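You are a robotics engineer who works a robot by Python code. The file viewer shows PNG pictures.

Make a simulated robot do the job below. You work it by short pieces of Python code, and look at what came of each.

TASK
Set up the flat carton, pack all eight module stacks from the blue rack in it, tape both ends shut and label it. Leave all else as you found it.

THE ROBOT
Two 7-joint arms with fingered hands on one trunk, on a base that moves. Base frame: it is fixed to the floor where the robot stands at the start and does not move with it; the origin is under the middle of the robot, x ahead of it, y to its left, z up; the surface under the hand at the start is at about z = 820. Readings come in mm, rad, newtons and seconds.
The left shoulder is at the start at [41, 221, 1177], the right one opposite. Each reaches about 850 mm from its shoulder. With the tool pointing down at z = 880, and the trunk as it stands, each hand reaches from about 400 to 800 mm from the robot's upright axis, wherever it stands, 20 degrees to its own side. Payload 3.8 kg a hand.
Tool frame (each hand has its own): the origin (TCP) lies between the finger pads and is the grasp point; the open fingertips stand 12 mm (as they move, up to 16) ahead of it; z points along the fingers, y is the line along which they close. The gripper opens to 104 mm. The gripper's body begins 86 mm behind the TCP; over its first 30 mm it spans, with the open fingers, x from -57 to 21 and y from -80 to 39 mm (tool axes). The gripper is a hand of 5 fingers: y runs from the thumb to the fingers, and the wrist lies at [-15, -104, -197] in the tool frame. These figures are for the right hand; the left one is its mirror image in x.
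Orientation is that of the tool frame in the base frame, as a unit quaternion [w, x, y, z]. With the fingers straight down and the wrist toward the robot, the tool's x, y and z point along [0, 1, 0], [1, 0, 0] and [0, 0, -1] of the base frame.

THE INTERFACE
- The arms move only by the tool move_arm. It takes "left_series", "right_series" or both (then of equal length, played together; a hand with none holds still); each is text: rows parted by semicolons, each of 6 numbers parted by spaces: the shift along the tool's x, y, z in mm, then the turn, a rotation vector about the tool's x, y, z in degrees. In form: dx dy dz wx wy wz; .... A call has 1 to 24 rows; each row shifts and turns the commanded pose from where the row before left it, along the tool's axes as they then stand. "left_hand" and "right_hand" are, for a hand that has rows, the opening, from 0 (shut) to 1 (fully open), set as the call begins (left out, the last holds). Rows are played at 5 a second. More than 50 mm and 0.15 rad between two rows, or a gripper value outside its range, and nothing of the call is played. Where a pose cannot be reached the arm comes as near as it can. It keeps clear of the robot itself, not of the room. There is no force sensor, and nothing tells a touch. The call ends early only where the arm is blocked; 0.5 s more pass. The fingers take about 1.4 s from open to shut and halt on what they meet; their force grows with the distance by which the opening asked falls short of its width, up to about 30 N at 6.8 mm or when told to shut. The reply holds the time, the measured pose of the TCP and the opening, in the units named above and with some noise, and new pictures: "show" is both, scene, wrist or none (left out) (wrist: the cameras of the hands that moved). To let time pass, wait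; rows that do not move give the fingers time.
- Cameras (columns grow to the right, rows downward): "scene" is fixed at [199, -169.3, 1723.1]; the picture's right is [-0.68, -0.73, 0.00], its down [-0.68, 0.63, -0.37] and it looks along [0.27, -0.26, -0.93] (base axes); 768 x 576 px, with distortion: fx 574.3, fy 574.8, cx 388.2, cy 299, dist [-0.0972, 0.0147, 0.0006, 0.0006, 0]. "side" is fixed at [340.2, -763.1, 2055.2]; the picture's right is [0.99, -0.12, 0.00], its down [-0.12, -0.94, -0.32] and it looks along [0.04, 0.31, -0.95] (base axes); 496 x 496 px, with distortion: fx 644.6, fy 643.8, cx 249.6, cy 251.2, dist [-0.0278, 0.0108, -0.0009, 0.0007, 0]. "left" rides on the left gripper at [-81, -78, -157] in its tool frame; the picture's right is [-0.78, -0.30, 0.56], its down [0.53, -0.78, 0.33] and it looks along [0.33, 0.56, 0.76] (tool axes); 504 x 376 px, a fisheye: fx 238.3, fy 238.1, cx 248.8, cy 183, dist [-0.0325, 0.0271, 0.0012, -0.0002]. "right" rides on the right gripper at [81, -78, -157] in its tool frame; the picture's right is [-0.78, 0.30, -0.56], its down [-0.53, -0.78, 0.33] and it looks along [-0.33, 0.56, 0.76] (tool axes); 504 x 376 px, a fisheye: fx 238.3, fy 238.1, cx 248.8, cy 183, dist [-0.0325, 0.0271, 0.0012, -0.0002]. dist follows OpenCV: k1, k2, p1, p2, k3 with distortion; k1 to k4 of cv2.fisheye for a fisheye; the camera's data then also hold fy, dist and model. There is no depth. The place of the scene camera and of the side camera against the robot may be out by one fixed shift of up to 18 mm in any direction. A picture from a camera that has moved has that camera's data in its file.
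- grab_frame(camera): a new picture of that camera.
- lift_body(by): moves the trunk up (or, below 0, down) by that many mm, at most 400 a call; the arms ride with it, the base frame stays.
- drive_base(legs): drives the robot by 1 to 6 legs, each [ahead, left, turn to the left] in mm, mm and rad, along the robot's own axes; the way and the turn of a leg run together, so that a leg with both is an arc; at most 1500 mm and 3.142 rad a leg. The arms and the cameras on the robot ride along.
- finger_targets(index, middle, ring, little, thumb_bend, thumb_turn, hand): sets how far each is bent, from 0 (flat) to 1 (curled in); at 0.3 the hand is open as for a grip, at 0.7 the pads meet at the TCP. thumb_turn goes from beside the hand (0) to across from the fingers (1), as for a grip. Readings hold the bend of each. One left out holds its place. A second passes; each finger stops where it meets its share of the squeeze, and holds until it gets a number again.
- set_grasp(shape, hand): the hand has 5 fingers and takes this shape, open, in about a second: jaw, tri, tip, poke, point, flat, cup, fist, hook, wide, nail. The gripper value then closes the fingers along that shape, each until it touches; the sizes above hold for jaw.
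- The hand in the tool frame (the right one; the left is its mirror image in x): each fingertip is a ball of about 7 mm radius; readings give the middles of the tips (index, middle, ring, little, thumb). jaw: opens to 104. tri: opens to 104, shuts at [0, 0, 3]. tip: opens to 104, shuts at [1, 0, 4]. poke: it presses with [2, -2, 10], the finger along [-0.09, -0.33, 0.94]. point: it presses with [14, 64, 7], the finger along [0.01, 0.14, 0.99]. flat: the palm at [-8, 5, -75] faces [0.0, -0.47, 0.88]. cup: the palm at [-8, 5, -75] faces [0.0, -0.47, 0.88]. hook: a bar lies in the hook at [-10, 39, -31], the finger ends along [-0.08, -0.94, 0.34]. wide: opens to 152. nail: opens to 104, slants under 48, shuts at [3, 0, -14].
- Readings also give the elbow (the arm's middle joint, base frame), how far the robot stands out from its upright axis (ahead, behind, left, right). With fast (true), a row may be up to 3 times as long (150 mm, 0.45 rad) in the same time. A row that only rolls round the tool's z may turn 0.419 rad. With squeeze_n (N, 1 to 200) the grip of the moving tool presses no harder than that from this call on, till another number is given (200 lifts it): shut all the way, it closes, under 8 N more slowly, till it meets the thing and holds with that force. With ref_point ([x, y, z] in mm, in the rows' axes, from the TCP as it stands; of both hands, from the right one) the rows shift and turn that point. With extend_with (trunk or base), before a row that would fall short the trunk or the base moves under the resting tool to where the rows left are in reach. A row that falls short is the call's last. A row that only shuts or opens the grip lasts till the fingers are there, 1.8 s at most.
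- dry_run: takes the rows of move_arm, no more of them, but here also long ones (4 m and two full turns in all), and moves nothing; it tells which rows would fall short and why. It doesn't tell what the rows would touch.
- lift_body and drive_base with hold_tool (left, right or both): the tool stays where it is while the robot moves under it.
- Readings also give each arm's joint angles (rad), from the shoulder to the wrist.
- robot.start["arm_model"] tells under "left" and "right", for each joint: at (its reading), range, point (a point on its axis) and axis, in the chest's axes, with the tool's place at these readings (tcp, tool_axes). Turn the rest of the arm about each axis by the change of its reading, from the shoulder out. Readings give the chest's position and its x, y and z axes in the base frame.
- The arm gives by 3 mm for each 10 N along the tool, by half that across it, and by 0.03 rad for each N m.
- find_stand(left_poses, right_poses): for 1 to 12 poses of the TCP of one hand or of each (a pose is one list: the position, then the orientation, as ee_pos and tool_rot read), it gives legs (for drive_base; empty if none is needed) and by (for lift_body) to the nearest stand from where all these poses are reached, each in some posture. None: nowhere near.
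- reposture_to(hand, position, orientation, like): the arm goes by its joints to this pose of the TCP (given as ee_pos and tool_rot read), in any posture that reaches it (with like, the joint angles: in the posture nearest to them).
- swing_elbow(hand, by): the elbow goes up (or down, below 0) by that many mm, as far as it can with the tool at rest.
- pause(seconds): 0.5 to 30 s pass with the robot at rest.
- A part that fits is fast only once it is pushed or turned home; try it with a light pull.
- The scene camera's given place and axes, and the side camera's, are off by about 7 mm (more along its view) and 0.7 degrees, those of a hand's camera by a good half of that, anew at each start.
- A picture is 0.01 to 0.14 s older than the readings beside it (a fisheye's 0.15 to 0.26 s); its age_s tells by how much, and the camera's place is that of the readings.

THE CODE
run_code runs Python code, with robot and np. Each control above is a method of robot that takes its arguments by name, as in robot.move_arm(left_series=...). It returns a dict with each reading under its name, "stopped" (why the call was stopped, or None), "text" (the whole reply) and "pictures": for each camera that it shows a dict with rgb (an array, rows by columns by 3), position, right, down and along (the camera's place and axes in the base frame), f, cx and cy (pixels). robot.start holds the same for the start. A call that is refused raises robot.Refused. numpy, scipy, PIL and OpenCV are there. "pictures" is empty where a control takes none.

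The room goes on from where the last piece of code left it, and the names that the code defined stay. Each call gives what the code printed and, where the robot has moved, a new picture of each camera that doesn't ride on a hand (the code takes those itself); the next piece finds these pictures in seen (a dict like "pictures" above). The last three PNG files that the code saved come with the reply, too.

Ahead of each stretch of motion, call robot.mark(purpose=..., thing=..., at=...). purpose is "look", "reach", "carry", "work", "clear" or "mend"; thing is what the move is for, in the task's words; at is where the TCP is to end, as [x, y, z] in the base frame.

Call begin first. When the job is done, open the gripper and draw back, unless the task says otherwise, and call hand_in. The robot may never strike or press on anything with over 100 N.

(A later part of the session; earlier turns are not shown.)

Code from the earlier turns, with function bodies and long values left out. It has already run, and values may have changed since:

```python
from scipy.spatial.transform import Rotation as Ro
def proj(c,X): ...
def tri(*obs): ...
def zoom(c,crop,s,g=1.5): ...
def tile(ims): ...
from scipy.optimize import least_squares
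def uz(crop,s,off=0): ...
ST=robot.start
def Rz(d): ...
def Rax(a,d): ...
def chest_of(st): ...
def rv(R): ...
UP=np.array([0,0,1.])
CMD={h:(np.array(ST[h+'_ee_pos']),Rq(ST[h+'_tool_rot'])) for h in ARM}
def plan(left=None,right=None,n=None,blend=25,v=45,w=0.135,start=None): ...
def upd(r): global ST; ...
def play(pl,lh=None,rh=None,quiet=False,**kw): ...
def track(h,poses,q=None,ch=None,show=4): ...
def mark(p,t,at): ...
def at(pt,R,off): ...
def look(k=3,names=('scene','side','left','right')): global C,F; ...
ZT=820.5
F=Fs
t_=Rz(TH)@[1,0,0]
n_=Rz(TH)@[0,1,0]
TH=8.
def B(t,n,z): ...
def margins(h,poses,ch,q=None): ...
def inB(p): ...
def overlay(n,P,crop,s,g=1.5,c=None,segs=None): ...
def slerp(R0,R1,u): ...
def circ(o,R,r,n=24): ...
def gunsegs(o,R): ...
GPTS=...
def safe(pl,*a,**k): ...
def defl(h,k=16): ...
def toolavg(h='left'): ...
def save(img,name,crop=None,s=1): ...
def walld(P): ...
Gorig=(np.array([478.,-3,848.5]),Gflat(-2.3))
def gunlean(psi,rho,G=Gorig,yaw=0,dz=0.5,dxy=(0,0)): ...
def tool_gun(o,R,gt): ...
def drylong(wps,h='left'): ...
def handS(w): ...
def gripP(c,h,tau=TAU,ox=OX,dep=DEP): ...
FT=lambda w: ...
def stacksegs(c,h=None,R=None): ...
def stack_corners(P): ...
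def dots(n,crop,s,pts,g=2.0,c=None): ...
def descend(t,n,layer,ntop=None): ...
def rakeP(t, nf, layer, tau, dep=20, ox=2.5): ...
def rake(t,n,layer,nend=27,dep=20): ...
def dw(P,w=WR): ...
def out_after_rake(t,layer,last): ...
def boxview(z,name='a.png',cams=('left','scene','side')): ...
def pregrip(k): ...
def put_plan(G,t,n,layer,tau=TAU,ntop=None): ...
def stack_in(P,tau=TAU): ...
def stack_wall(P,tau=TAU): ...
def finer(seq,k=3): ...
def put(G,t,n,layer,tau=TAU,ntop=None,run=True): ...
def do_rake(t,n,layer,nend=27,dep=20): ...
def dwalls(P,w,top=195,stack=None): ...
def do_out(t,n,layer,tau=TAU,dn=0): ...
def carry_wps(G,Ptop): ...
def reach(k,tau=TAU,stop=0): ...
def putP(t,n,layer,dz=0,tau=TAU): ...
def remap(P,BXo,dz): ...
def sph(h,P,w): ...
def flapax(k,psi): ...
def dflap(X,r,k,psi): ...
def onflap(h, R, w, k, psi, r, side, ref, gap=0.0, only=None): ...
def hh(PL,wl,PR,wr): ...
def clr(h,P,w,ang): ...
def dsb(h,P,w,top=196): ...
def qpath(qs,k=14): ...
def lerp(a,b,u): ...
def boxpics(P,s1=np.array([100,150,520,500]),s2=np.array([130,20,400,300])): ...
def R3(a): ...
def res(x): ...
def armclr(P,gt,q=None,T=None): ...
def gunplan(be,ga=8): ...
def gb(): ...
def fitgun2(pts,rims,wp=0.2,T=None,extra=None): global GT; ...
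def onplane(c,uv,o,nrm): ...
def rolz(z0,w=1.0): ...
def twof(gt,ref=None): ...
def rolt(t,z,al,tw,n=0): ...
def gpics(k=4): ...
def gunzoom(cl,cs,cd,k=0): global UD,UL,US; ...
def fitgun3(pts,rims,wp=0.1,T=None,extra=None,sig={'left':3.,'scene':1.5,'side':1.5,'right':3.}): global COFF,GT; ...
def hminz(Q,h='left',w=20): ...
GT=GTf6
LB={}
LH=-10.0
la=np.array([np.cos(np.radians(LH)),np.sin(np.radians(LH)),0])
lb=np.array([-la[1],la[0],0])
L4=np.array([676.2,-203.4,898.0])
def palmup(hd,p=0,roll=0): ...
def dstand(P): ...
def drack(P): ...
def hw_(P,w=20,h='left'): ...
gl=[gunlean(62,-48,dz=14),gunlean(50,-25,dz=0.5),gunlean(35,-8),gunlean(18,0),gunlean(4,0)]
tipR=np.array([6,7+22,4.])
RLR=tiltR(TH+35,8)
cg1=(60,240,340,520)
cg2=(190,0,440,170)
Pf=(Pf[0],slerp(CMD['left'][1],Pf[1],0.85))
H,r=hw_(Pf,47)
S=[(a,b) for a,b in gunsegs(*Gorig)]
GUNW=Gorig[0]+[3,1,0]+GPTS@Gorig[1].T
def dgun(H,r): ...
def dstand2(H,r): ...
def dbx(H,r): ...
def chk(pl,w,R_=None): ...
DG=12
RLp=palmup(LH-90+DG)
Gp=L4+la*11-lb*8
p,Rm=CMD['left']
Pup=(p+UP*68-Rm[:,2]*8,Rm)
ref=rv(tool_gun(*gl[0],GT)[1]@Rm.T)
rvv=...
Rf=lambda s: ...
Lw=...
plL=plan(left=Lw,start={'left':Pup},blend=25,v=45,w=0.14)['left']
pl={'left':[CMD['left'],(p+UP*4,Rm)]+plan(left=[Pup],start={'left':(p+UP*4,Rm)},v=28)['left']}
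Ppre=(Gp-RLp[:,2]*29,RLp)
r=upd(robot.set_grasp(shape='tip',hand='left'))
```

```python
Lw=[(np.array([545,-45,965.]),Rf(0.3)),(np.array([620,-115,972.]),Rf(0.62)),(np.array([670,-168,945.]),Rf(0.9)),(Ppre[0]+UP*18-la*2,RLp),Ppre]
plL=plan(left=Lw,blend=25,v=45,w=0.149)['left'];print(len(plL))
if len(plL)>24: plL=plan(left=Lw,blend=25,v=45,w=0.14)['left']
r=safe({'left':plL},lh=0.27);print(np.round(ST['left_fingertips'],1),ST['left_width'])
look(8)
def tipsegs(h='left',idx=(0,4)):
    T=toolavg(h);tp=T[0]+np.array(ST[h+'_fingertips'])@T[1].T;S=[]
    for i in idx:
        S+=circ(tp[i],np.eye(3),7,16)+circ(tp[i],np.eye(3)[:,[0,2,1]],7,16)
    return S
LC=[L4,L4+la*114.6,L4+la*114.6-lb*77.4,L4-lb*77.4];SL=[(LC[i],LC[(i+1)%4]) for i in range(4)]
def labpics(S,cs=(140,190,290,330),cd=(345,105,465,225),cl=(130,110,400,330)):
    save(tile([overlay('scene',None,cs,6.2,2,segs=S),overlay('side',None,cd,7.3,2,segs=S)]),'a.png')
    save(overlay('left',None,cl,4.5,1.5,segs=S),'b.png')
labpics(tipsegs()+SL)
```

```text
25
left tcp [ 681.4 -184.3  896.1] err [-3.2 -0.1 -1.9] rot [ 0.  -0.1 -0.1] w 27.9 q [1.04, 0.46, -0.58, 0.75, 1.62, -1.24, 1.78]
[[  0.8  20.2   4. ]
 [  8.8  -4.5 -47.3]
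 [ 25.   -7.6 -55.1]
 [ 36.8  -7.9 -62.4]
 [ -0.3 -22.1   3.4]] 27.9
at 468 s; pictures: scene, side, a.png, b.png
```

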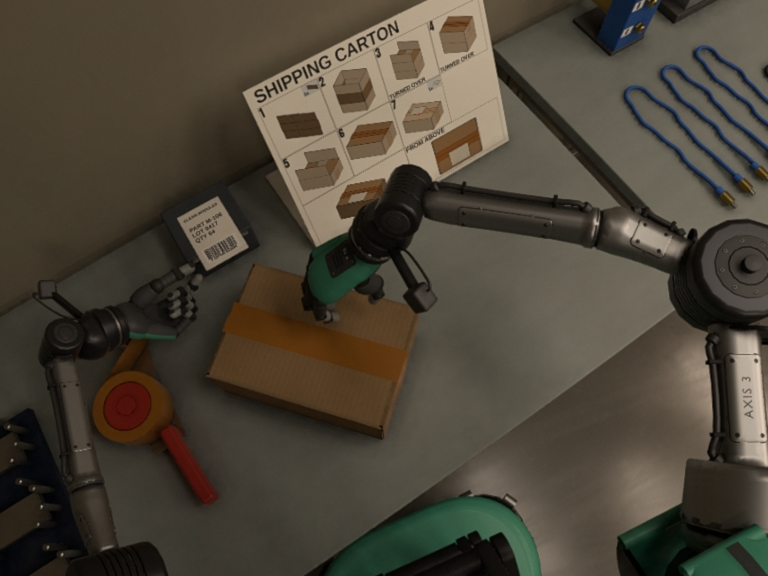

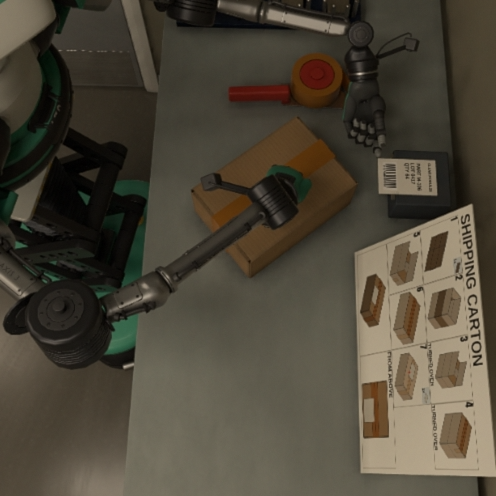

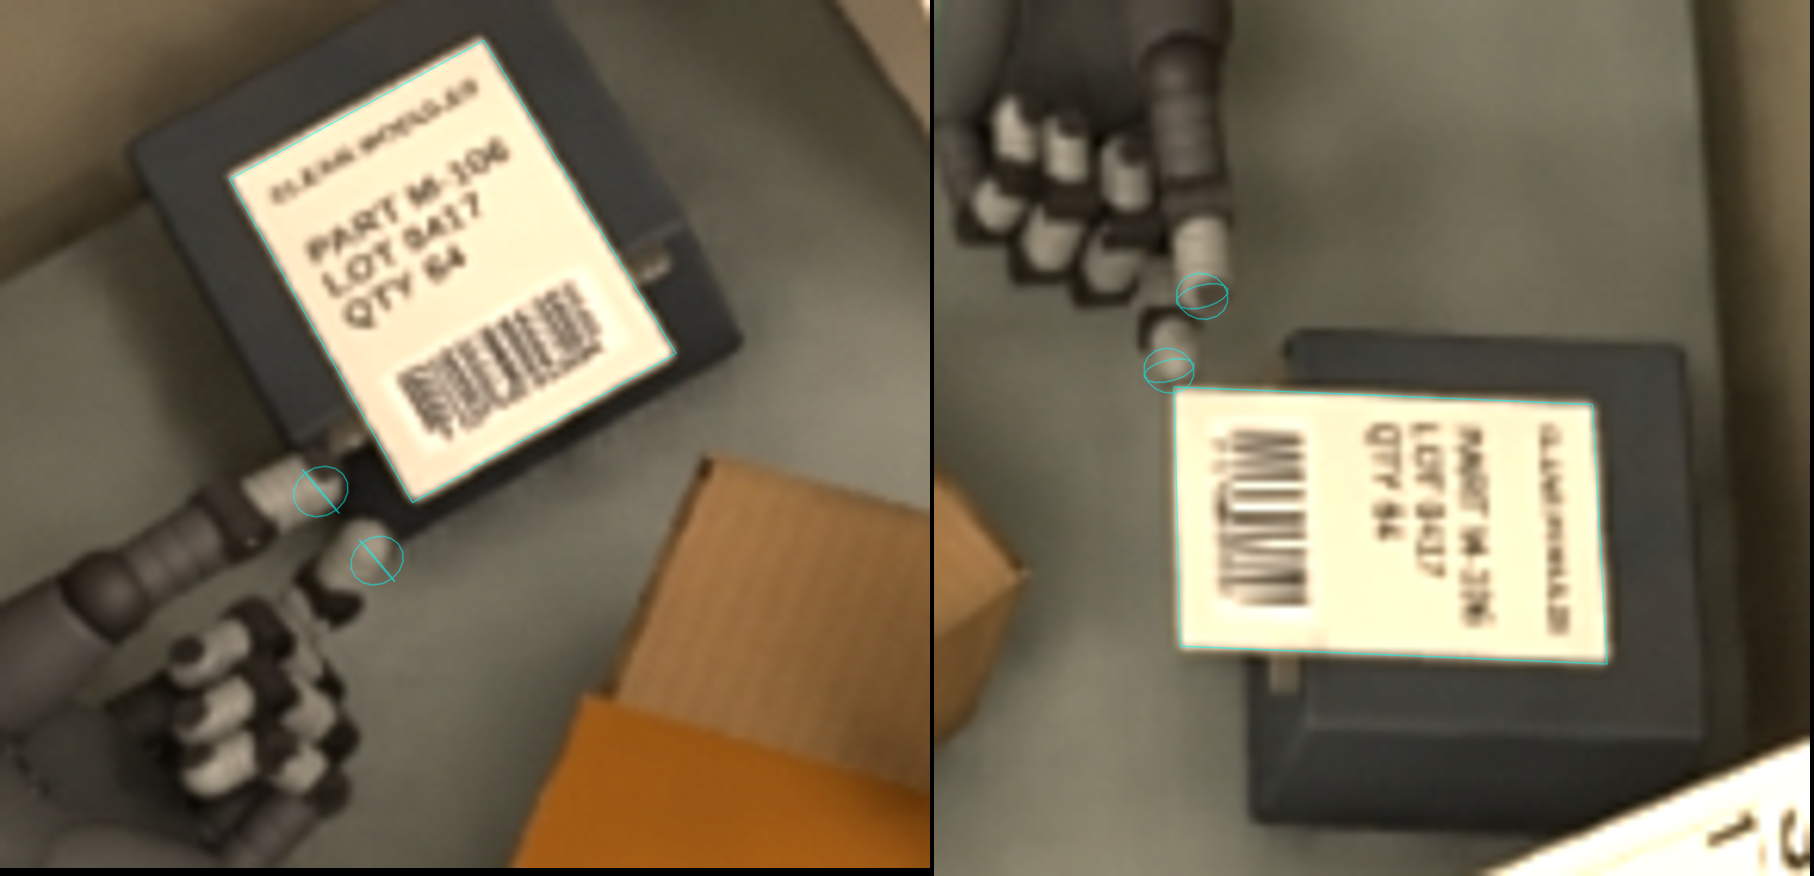

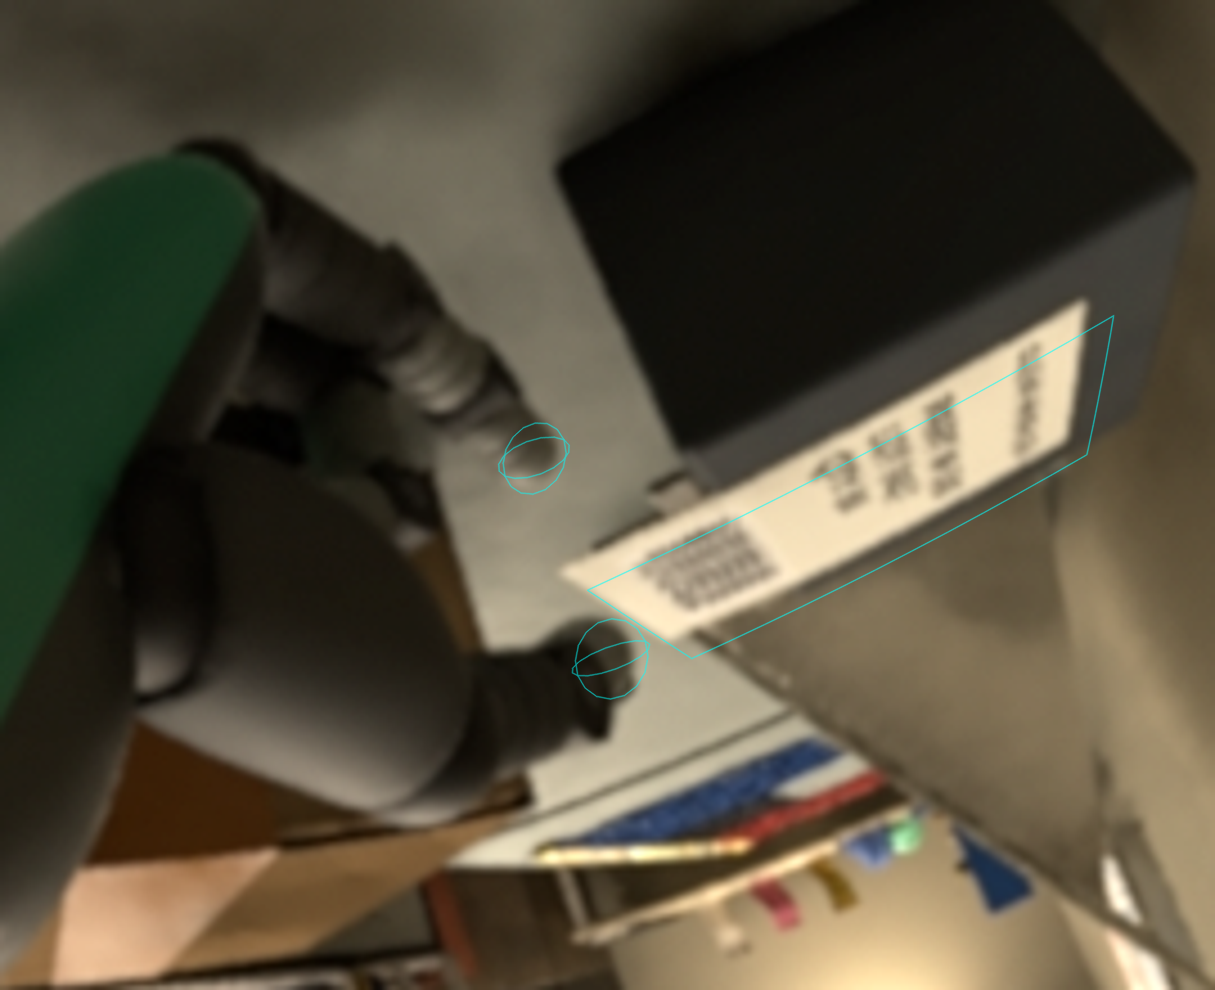

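```python
save(tile([zoom(F['scene'],(175,255,215,300),20,2.6),zoom(F['side'],(365,130,400,168),23,2.6)]),'a.png')
save(zoom(F['left'],(220,185,310,290),9,2.6),'b.png')
T=toolavg();print('tool',T[0].round(1),'cmd',CMD['left'][0].round(1),'tips',(T[0]+np.array(ST['left_fingertips'])[[0,4]]@T[1].T).round(1))
```

```text
tool [ 682.9 -183.7  895.9] cmd [ 684.6 -184.2  898. ] tips [[ 682.2 -187.7  875.7]
 [ 683.3 -187.1  918. ]]
at 468 s; pictures: a.png, b.png
```

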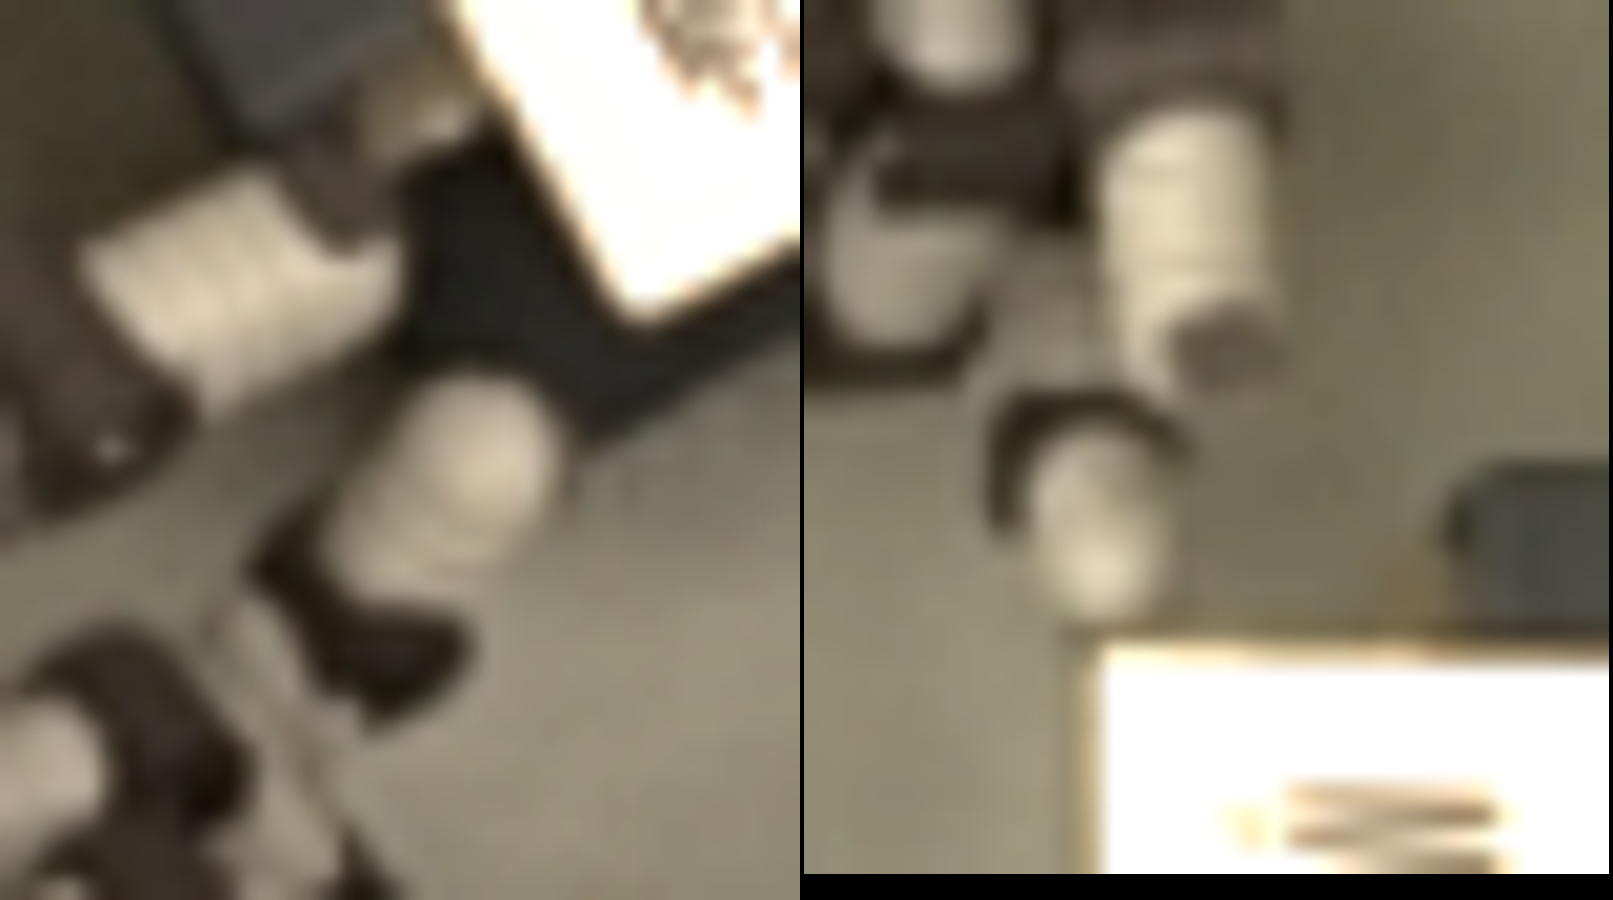

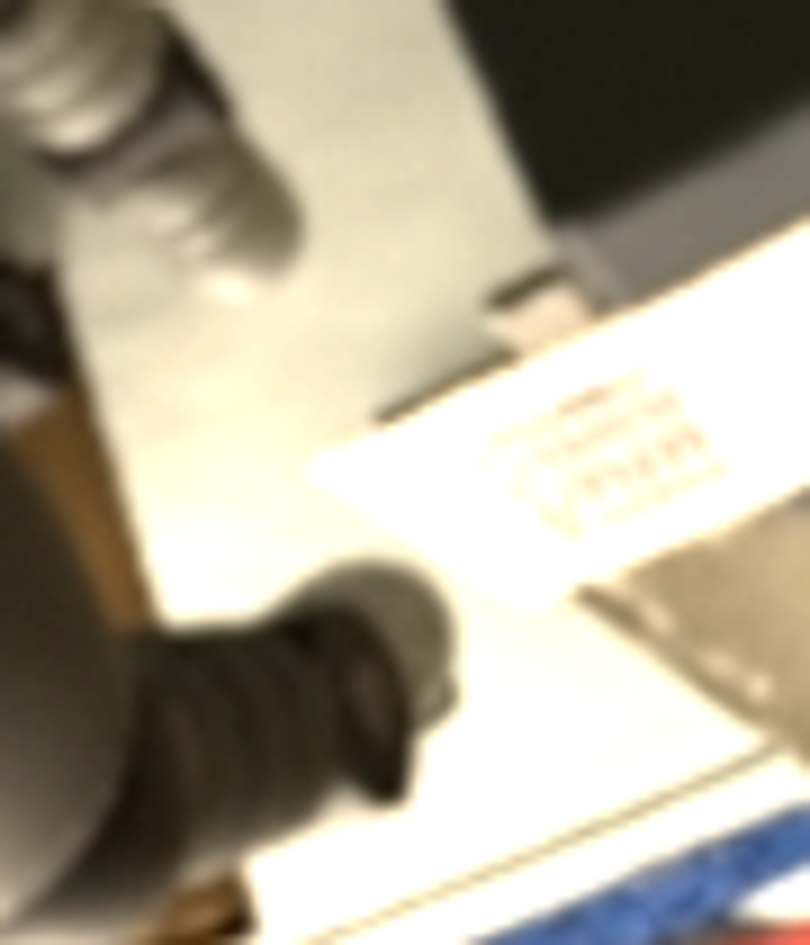

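```python
us=uz((175,255,215,300),20);ud=uz((365,130,400,168),23,804);ul=uz((220,185,310,290),9)
Xi,e1=tri((F['scene'],us(482,452)),(F['side'],ud(1100,555)));Xt,e2=tri((F['scene'],us(325,255)),(F['side'],ud(1195,322)))
tp=T[0]+np.array(ST['left_fingertips'])[[0,4]]@T[1].T
print(Xi.round(1),e1,Xt.round(1),e2,'seen - read',(Xi-tp[0]).round(1),(Xt-tp[1]).round(1))
# left camera: solve label offset with tips as anchors
ub=uz((130,110,400,330),4.5);c=F['left']
obs=[(tp[0],ul(238,225),0),(tp[1],ul(375,640),0),(LC[0],ub(558,572),1),(LC[1],ub(1086,298),1),(LC[2],ub(1068,445),1),(LC[3],ub(672,638),1)]
def res(x): return np.concatenate([(proj(c,P+x[:3]+k*x[3:6])[0]-uv)*np.linalg.norm(P-c['position'])/c['f'] for P,uv,k in obs]+[x[:3]*0.3,x[3:6]*0.15])
s=least_squares(res,np.zeros(6));print('cam',s.x[:3].round(1),'label rel. to read tool',s.x[3:].round(1),s.fun[:12].round(1))
```

```text
[ 682.1 -188.5  885.3] [0.5 0.5] [ 681.9 -187.6  925.3] [0.4 0.4] seen - read [-0.2 -0.8  9.6] [-1.3 -0.5  7.2]
cam [-1.4  1.7 -1.4] label rel. to read tool [-1.5  0.3 -4. ] [-0.6  0.6  0.7 -0.6  0.6 -0.3 -0.  -0.  -0.4 -1.  -0.1  1.5]
at 468 s; pictures: none, as the robot has not moved
```

```python
Gp=L4+la*12-lb*5.5;Gp[2]=894.3
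pl=plan(left=[(Gp-RLp[:,2]*16,RLp),(Gp,RLp)],v=10,blend=4)
mark('reach','label',Gp)
safe(pl)
look(5);labpics(tipsegs()+SL)
T=toolavg();print('tool',T[0].round(1),'cmd',CMD['left'][0].round(1))
```

```text
left tcp [ 685.4 -210.9  894.2] err [-1.7  0.  -0.1] rot [0.2 0.1 0. ] w 27.9 q [1.08, 0.38, -0.6, 0.66, 1.6, -1.21, 1.77]
tool [ 685.7 -210.2  893.2] cmd [ 687.1 -210.9  894.3]
at 469 s; pictures: scene, side, a.png, b.png
```

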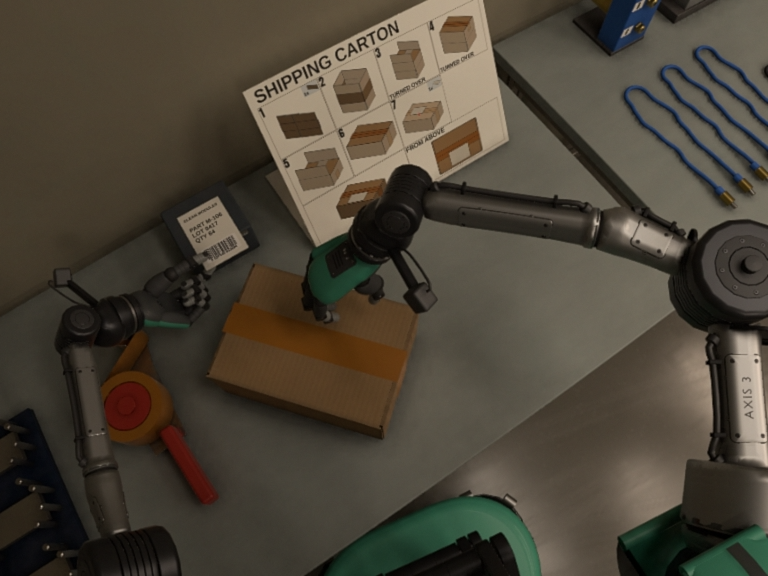

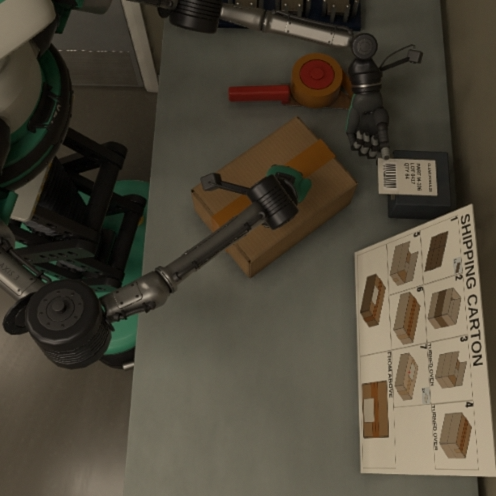

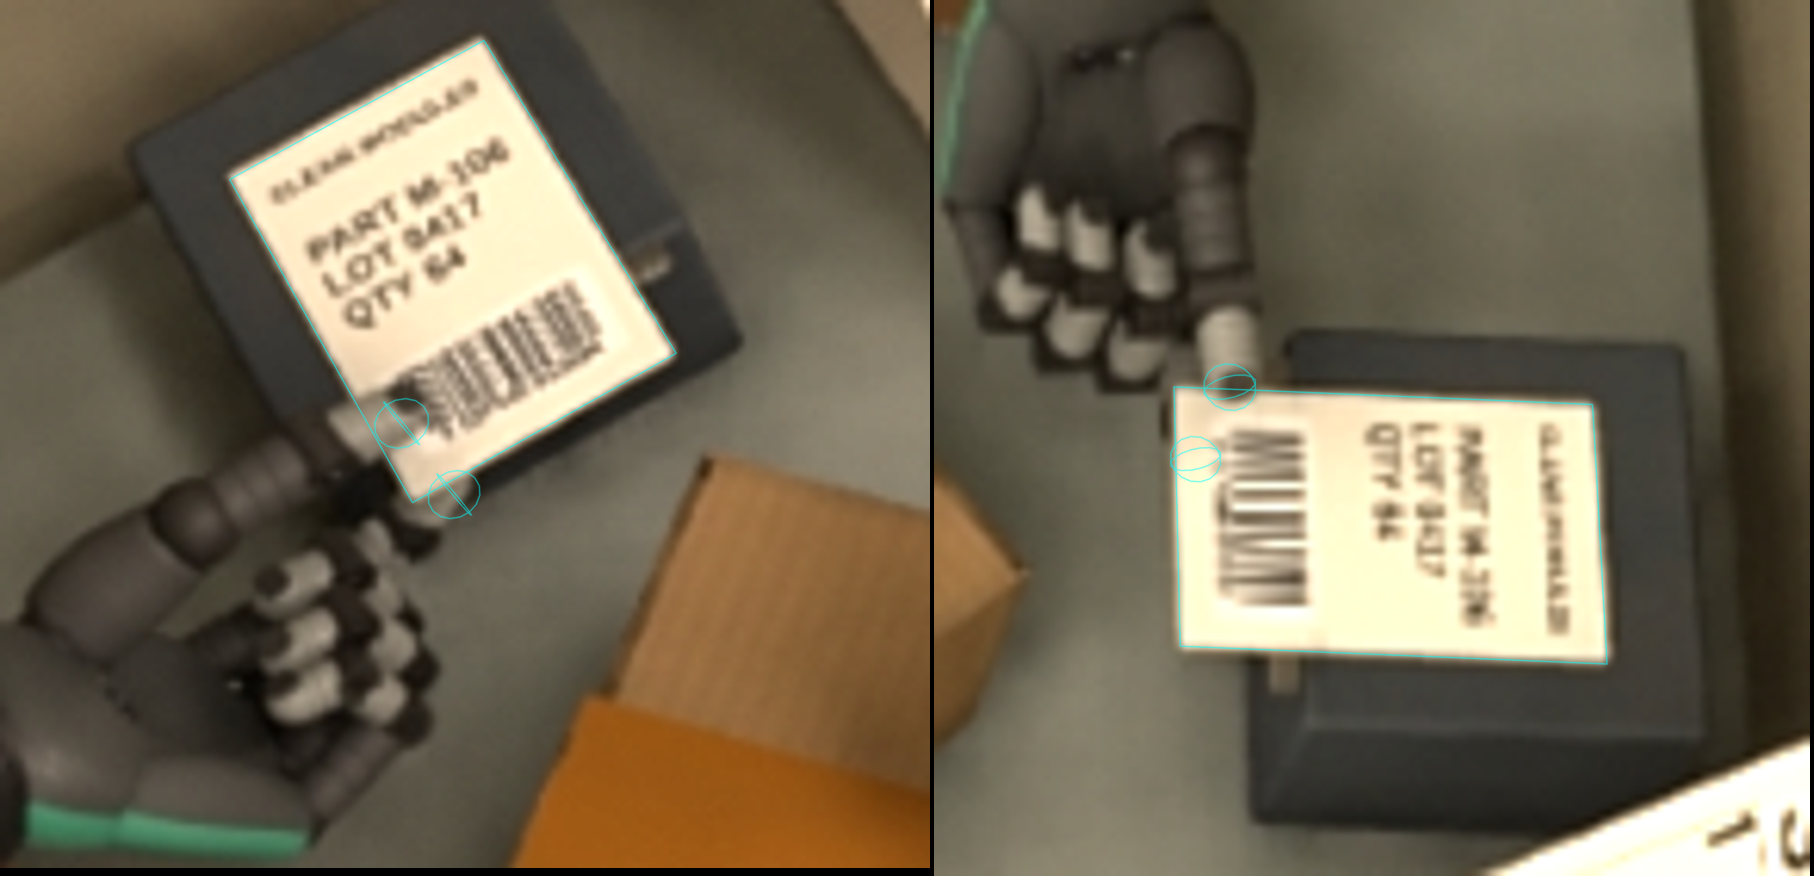

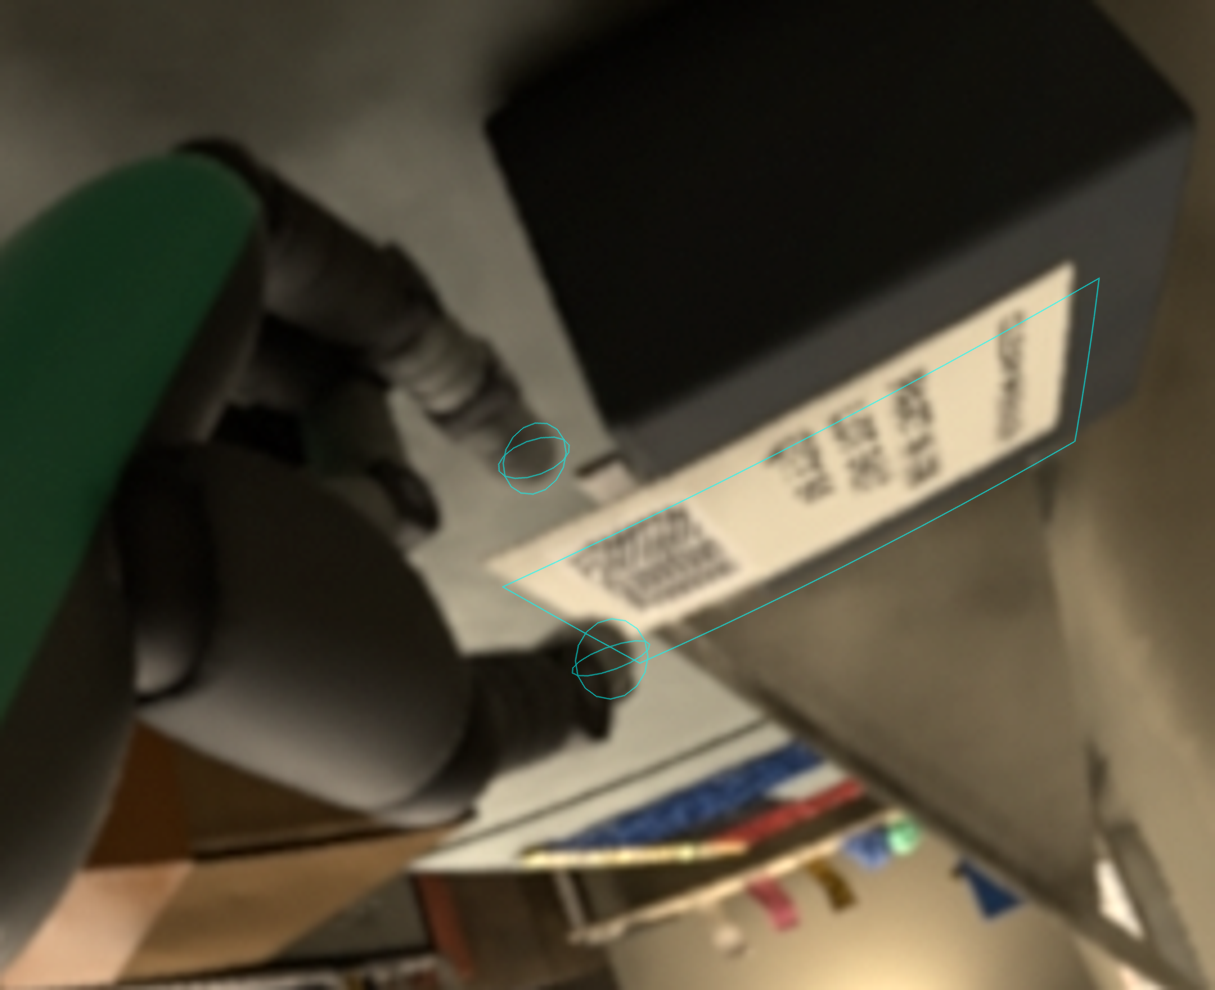

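```python
c=F['left'];T=toolavg();tp=T[0]+np.array(ST['left_fingertips'])[[0,4]]@T[1].T
obs=[(tp[0],ul(238,225),0),(tp[1],ul(375,640),0),(LC[0],ub(483,563),1),(LC[1],ub(1074,261),1),(LC[2],ub(1058,428),1)]
s=least_squares(res,np.zeros(6));print('cam',s.x[:3].round(1),'label rel.',s.x[3:].round(1),s.fun[:10].round(1))
d=tp.mean(0)-(L4+s.x[3:]);print('pinch a,b,z',round(d@la,1),round(-d@lb,1),round(d[2],1))
```

```text
cam [-1.4  1.6 -1.4] label rel. [-0.4 -0.8 -3.5] [-0.6  0.6  0.7 -0.6  0.1  0.5  0.1 -0.2 -0.1 -0.2]
pinch a,b,z 11.3 7.9 -0.4
at 469 s; pictures: none, as the robot has not moved
```

```python
r=play({'left':[CMD['left']]},lh=0,squeeze_n=10);print(ST['left_width'],np.round(ST['left_fingertips'],1)[[0,4]],ST['left_bend'],ST['time_s'])
look(5);labpics(tipsegs()+SL)
```

```text
left tcp [ 685.2 -211.   893.9] err [-1.9 -0.1 -0.4] rot [ 0.  -0.1 -0.3] w 0.3 q [1.08, 0.38, -0.6, 0.66, 1.6, -1.21, 1.77]
0.3 [[-2.4  2.9  4. ]
 [ 0.  -7.6  2.2]] [0.71, 0.94, 0.96, 0.97, 0.68, 1.0] 471.2
at 471 s; pictures: scene, side, a.png, b.png
```

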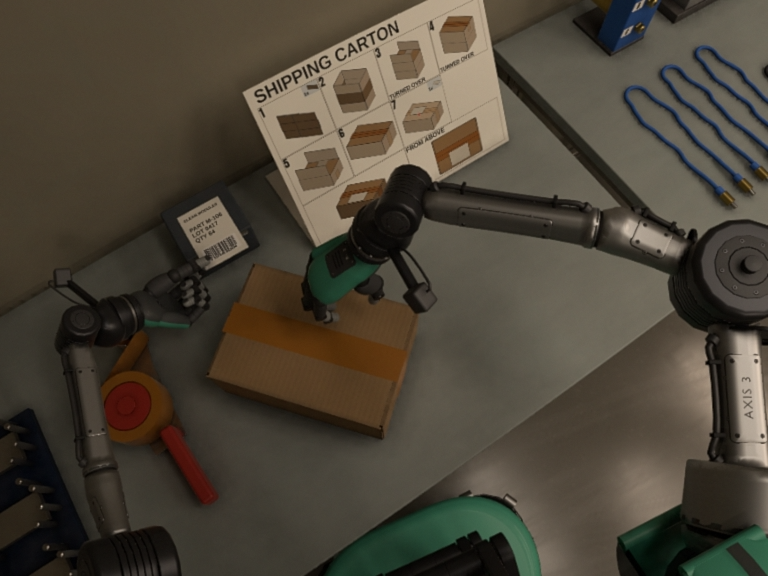

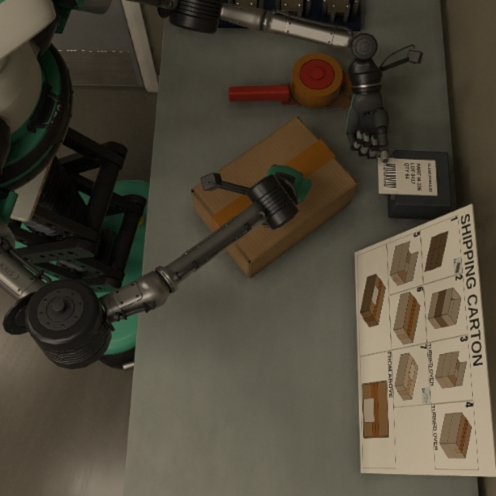

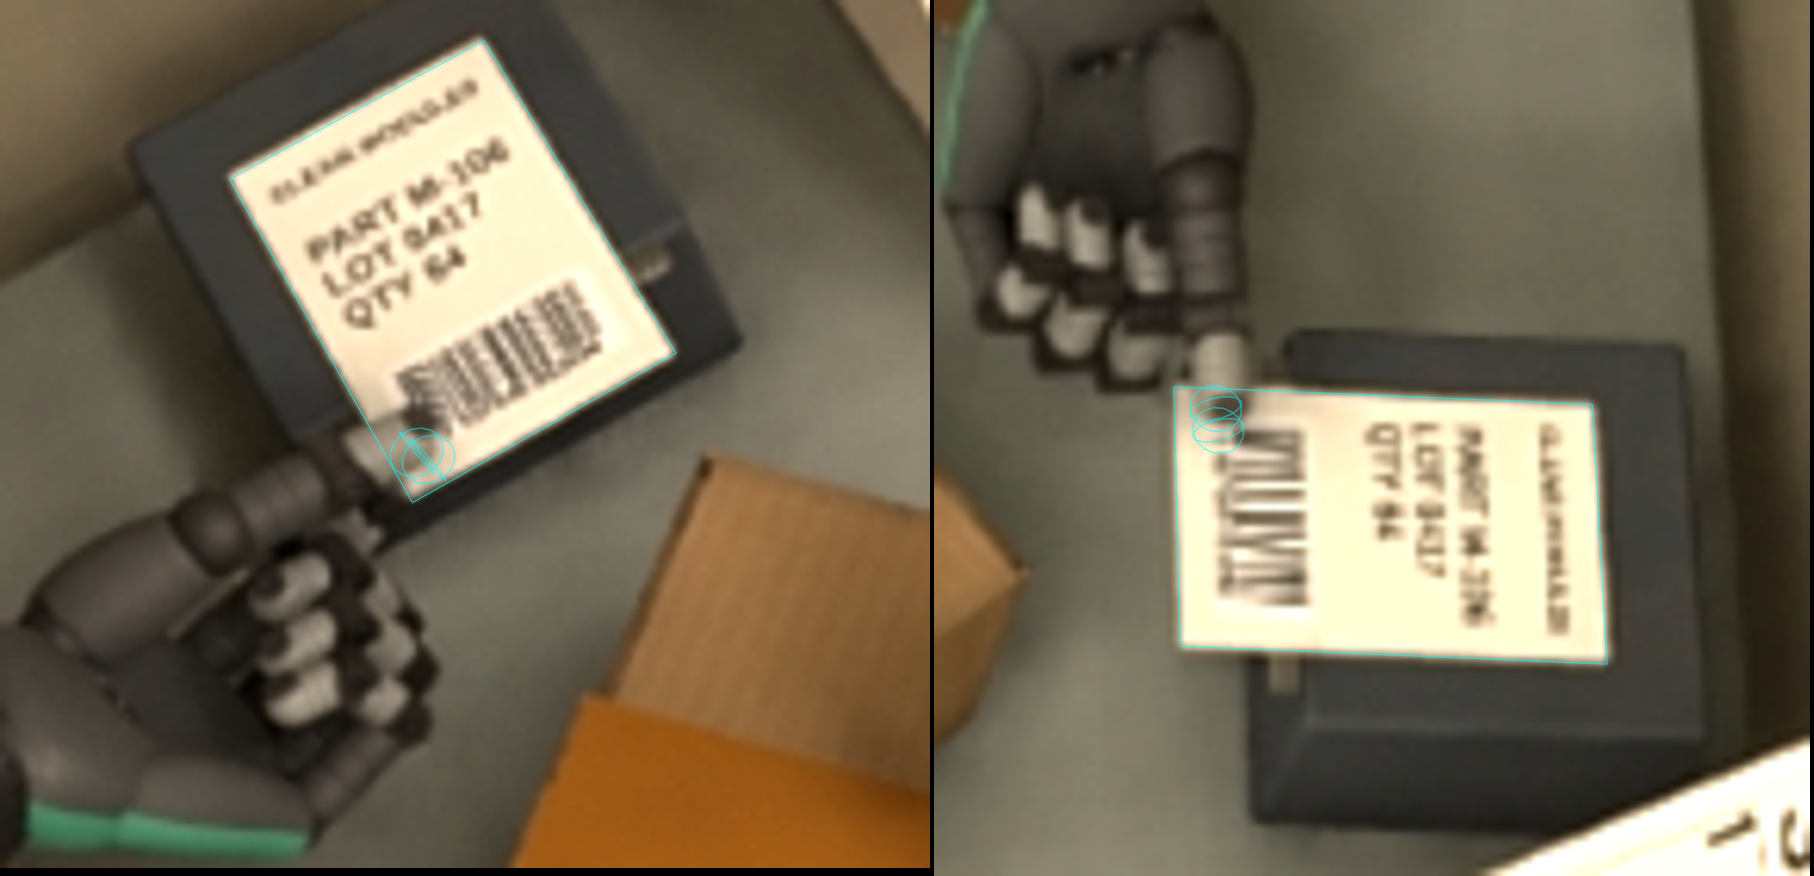

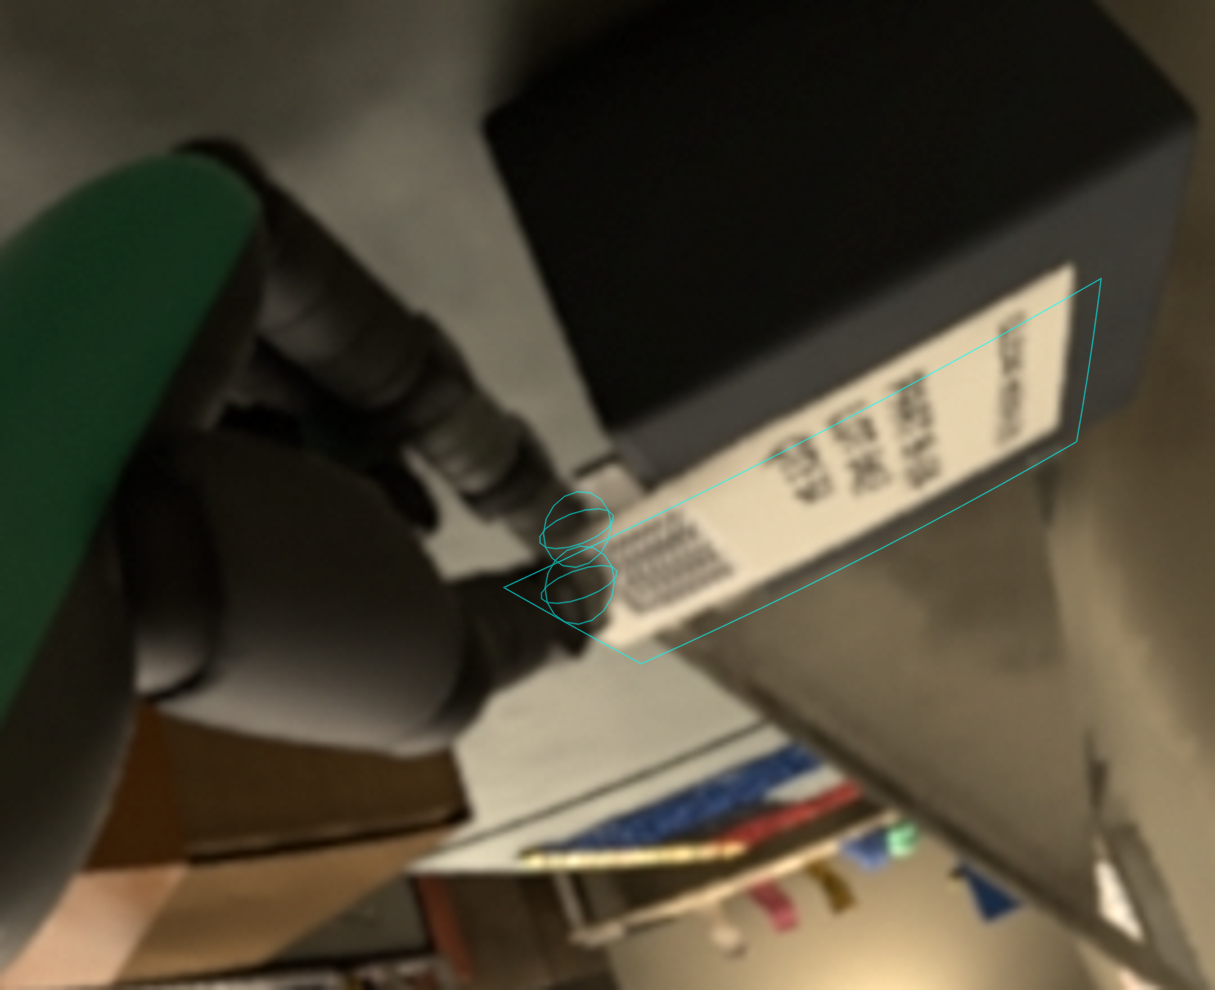

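```python
P=(Gp-la*16+UP*11,RLp)
mark('carry','label',P[0])
safe(plan(left=[P],v=6));defl('left');print(ST['left_width'],np.round(ST['left_fingertips'],1)[[0,4]])
look(5);labpics(tipsegs()+SL)
```

```text
left tcp [ 668.9 -206.7  906. ] err [-2.4  1.4  0.7] rot [-0.  -0.  -0.1] w 0.0 q [1.0, 0.46, -0.59, 0.88, 1.59, -1.2, 1.89]
left give mm(t,n,z) [-1.9  2.3 -1.9] deg about(t,n,z) [ 0.1  0.1 -0.1]
0.0 [[-2.4  2.9  4. ]
 [-0.2 -6.6  2.2]]
at 473 s; pictures: scene, side, a.png, b.png
```

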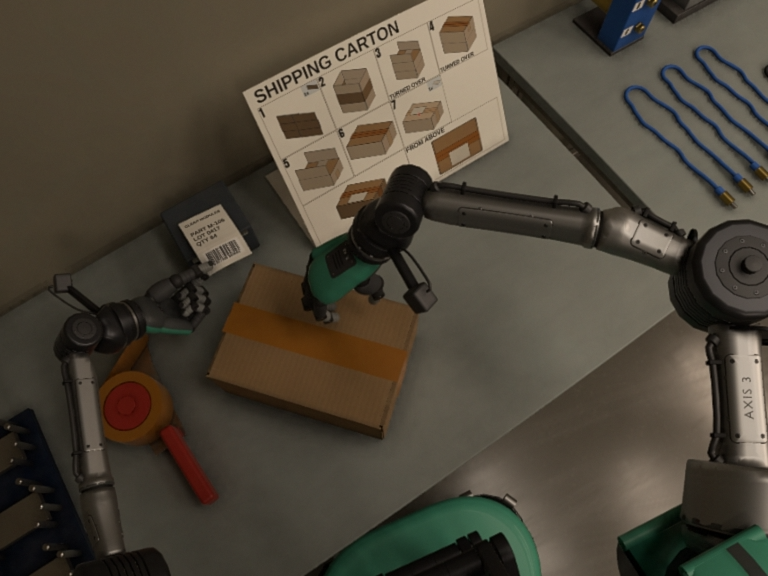

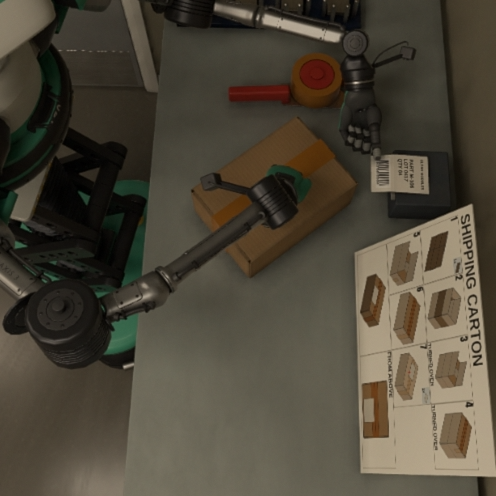

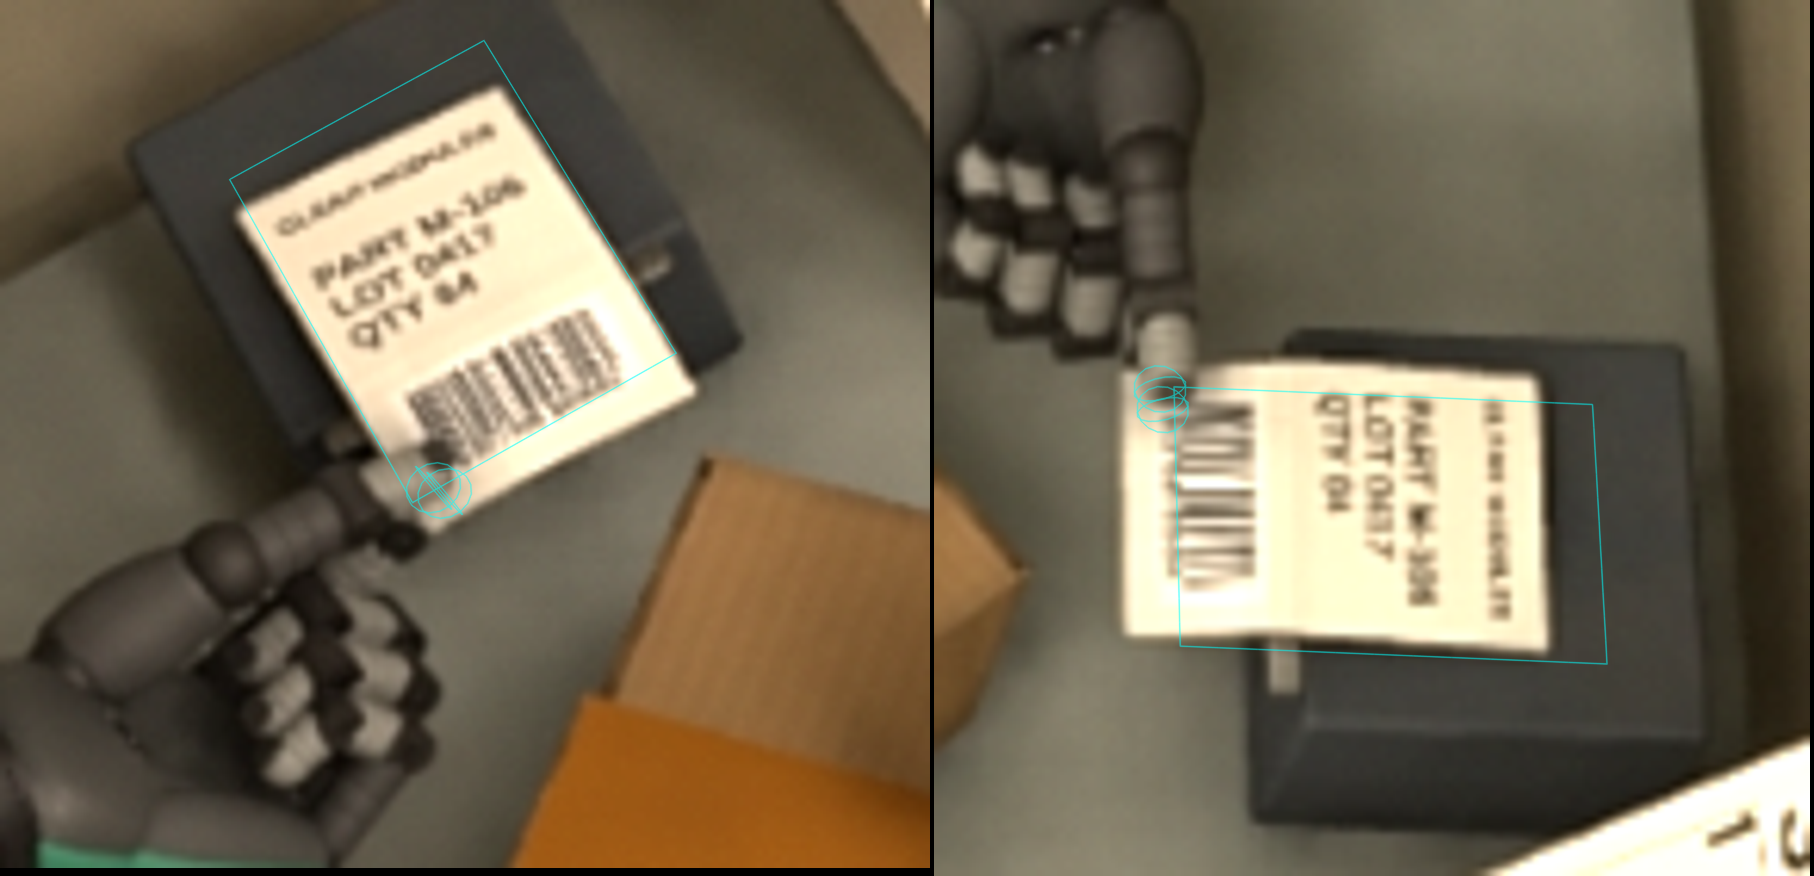

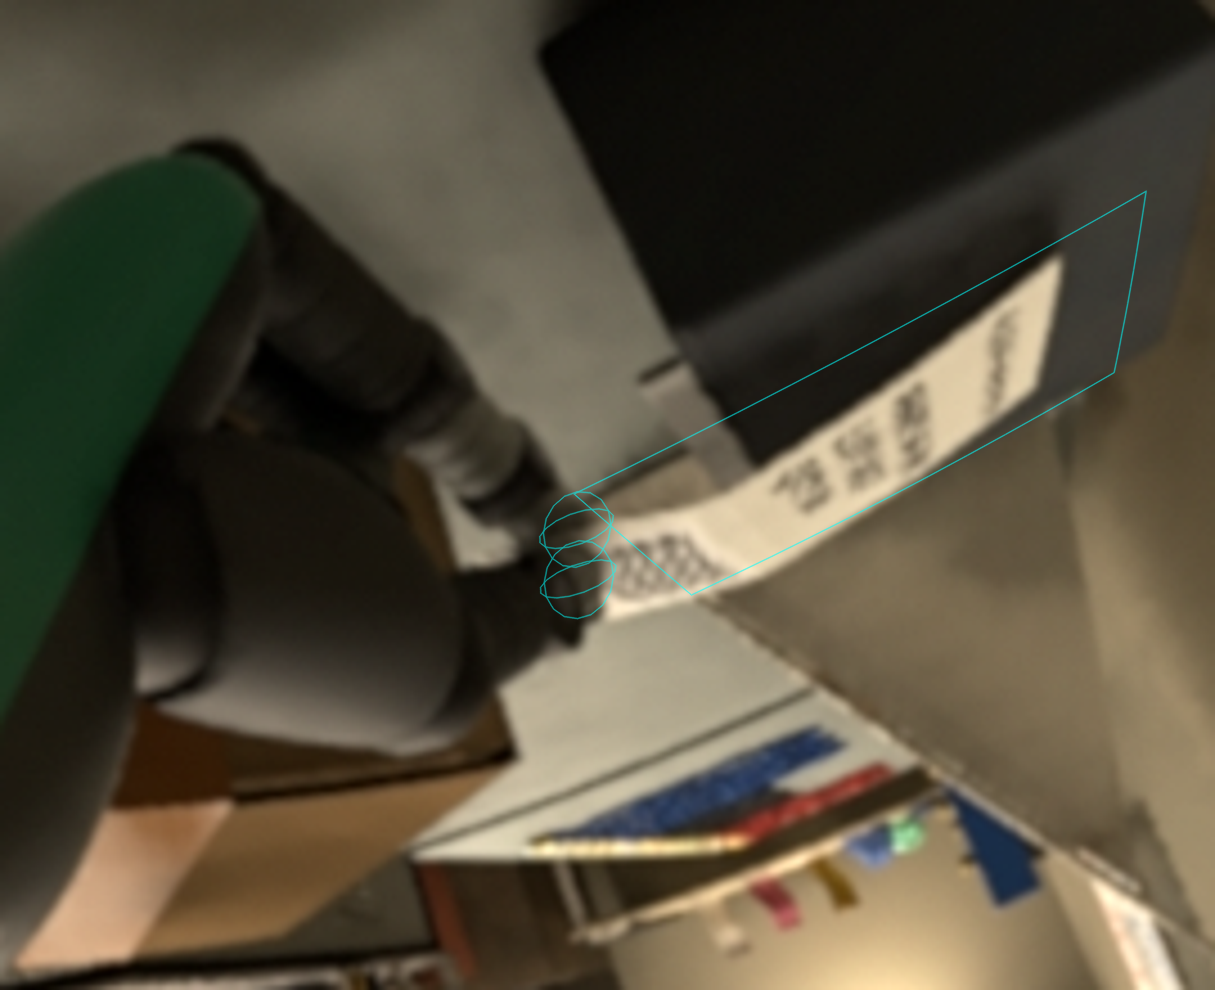

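```python
print(chest_of(ST)[0],chest_of(ST)[1].round(2))
Pq=(B(-49,81,128),Rax(t_,17)@palmup(TH-90+10))
p,Rm=CMD['left']
for dz in(70,100,130):
    ch=chest_of(ST);ch=(ch[0]+UP*dz,ch[1]);st=(p+UP*dz,Rm)
    W=[(B(70,50,165),slerp(Rm,Pq[1],0.6)),(Pq[0]+UP*28,Pq[1]),Pq,(Pq[0]+n_*35+UP*5,Pq[1])]
    q=track('left',plan(left=W,start={'left':st})['left'],None,ch,show=0);print(dz,q.round(2))
    print(margins('right',[at(B(a,b,115),RLR,tipR) for a,b in[(15,14),(-45,45),(40,45),(40,70)]],ch))
print(drylong([(B(70,50,165),slerp(Rm,Pq[1],0.6)),(Pq[0]+UP*28,Pq[1]),Pq,(Pq[0]+n_*35+UP*5,Pq[1])]))
```

```text
[ -20.2 -113.  1182.1] [[ 0.9  0.3  0.1]
 [-0.3  0.9 -0. ]
 [-0.1  0.   1. ]]
left worst margin 0.01 err 0 step 0.37
70 [-0.4 -0.2 -0.3  2.5 -0.1 -1.5  2.7]
0.78 0.76 0.69 0.68
left worst margin 0.07 err 0 step 0.36
100 [-0.4 -0.2 -0.3  2.4 -0.1 -1.4  2.6]
0.77 0.80 0.67 0.66
left worst margin 0.14 err 0 step 0.35
130 [-0.5 -0.2 -0.3  2.4 -0.1 -1.2  2.6]
0.75 0.84 0.65 0.65
left hand would fall short: row 4 (row 4: joint 4, 7 at its end (1 is at the shoulder); short by 32.0 mm and 0.0 rad; the last pose is in reach with the trunk moved by 50.0 mm; with extend_with the robot looks for a place from which the rows are in reach)
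at 473 s; pictures: scene, side
```

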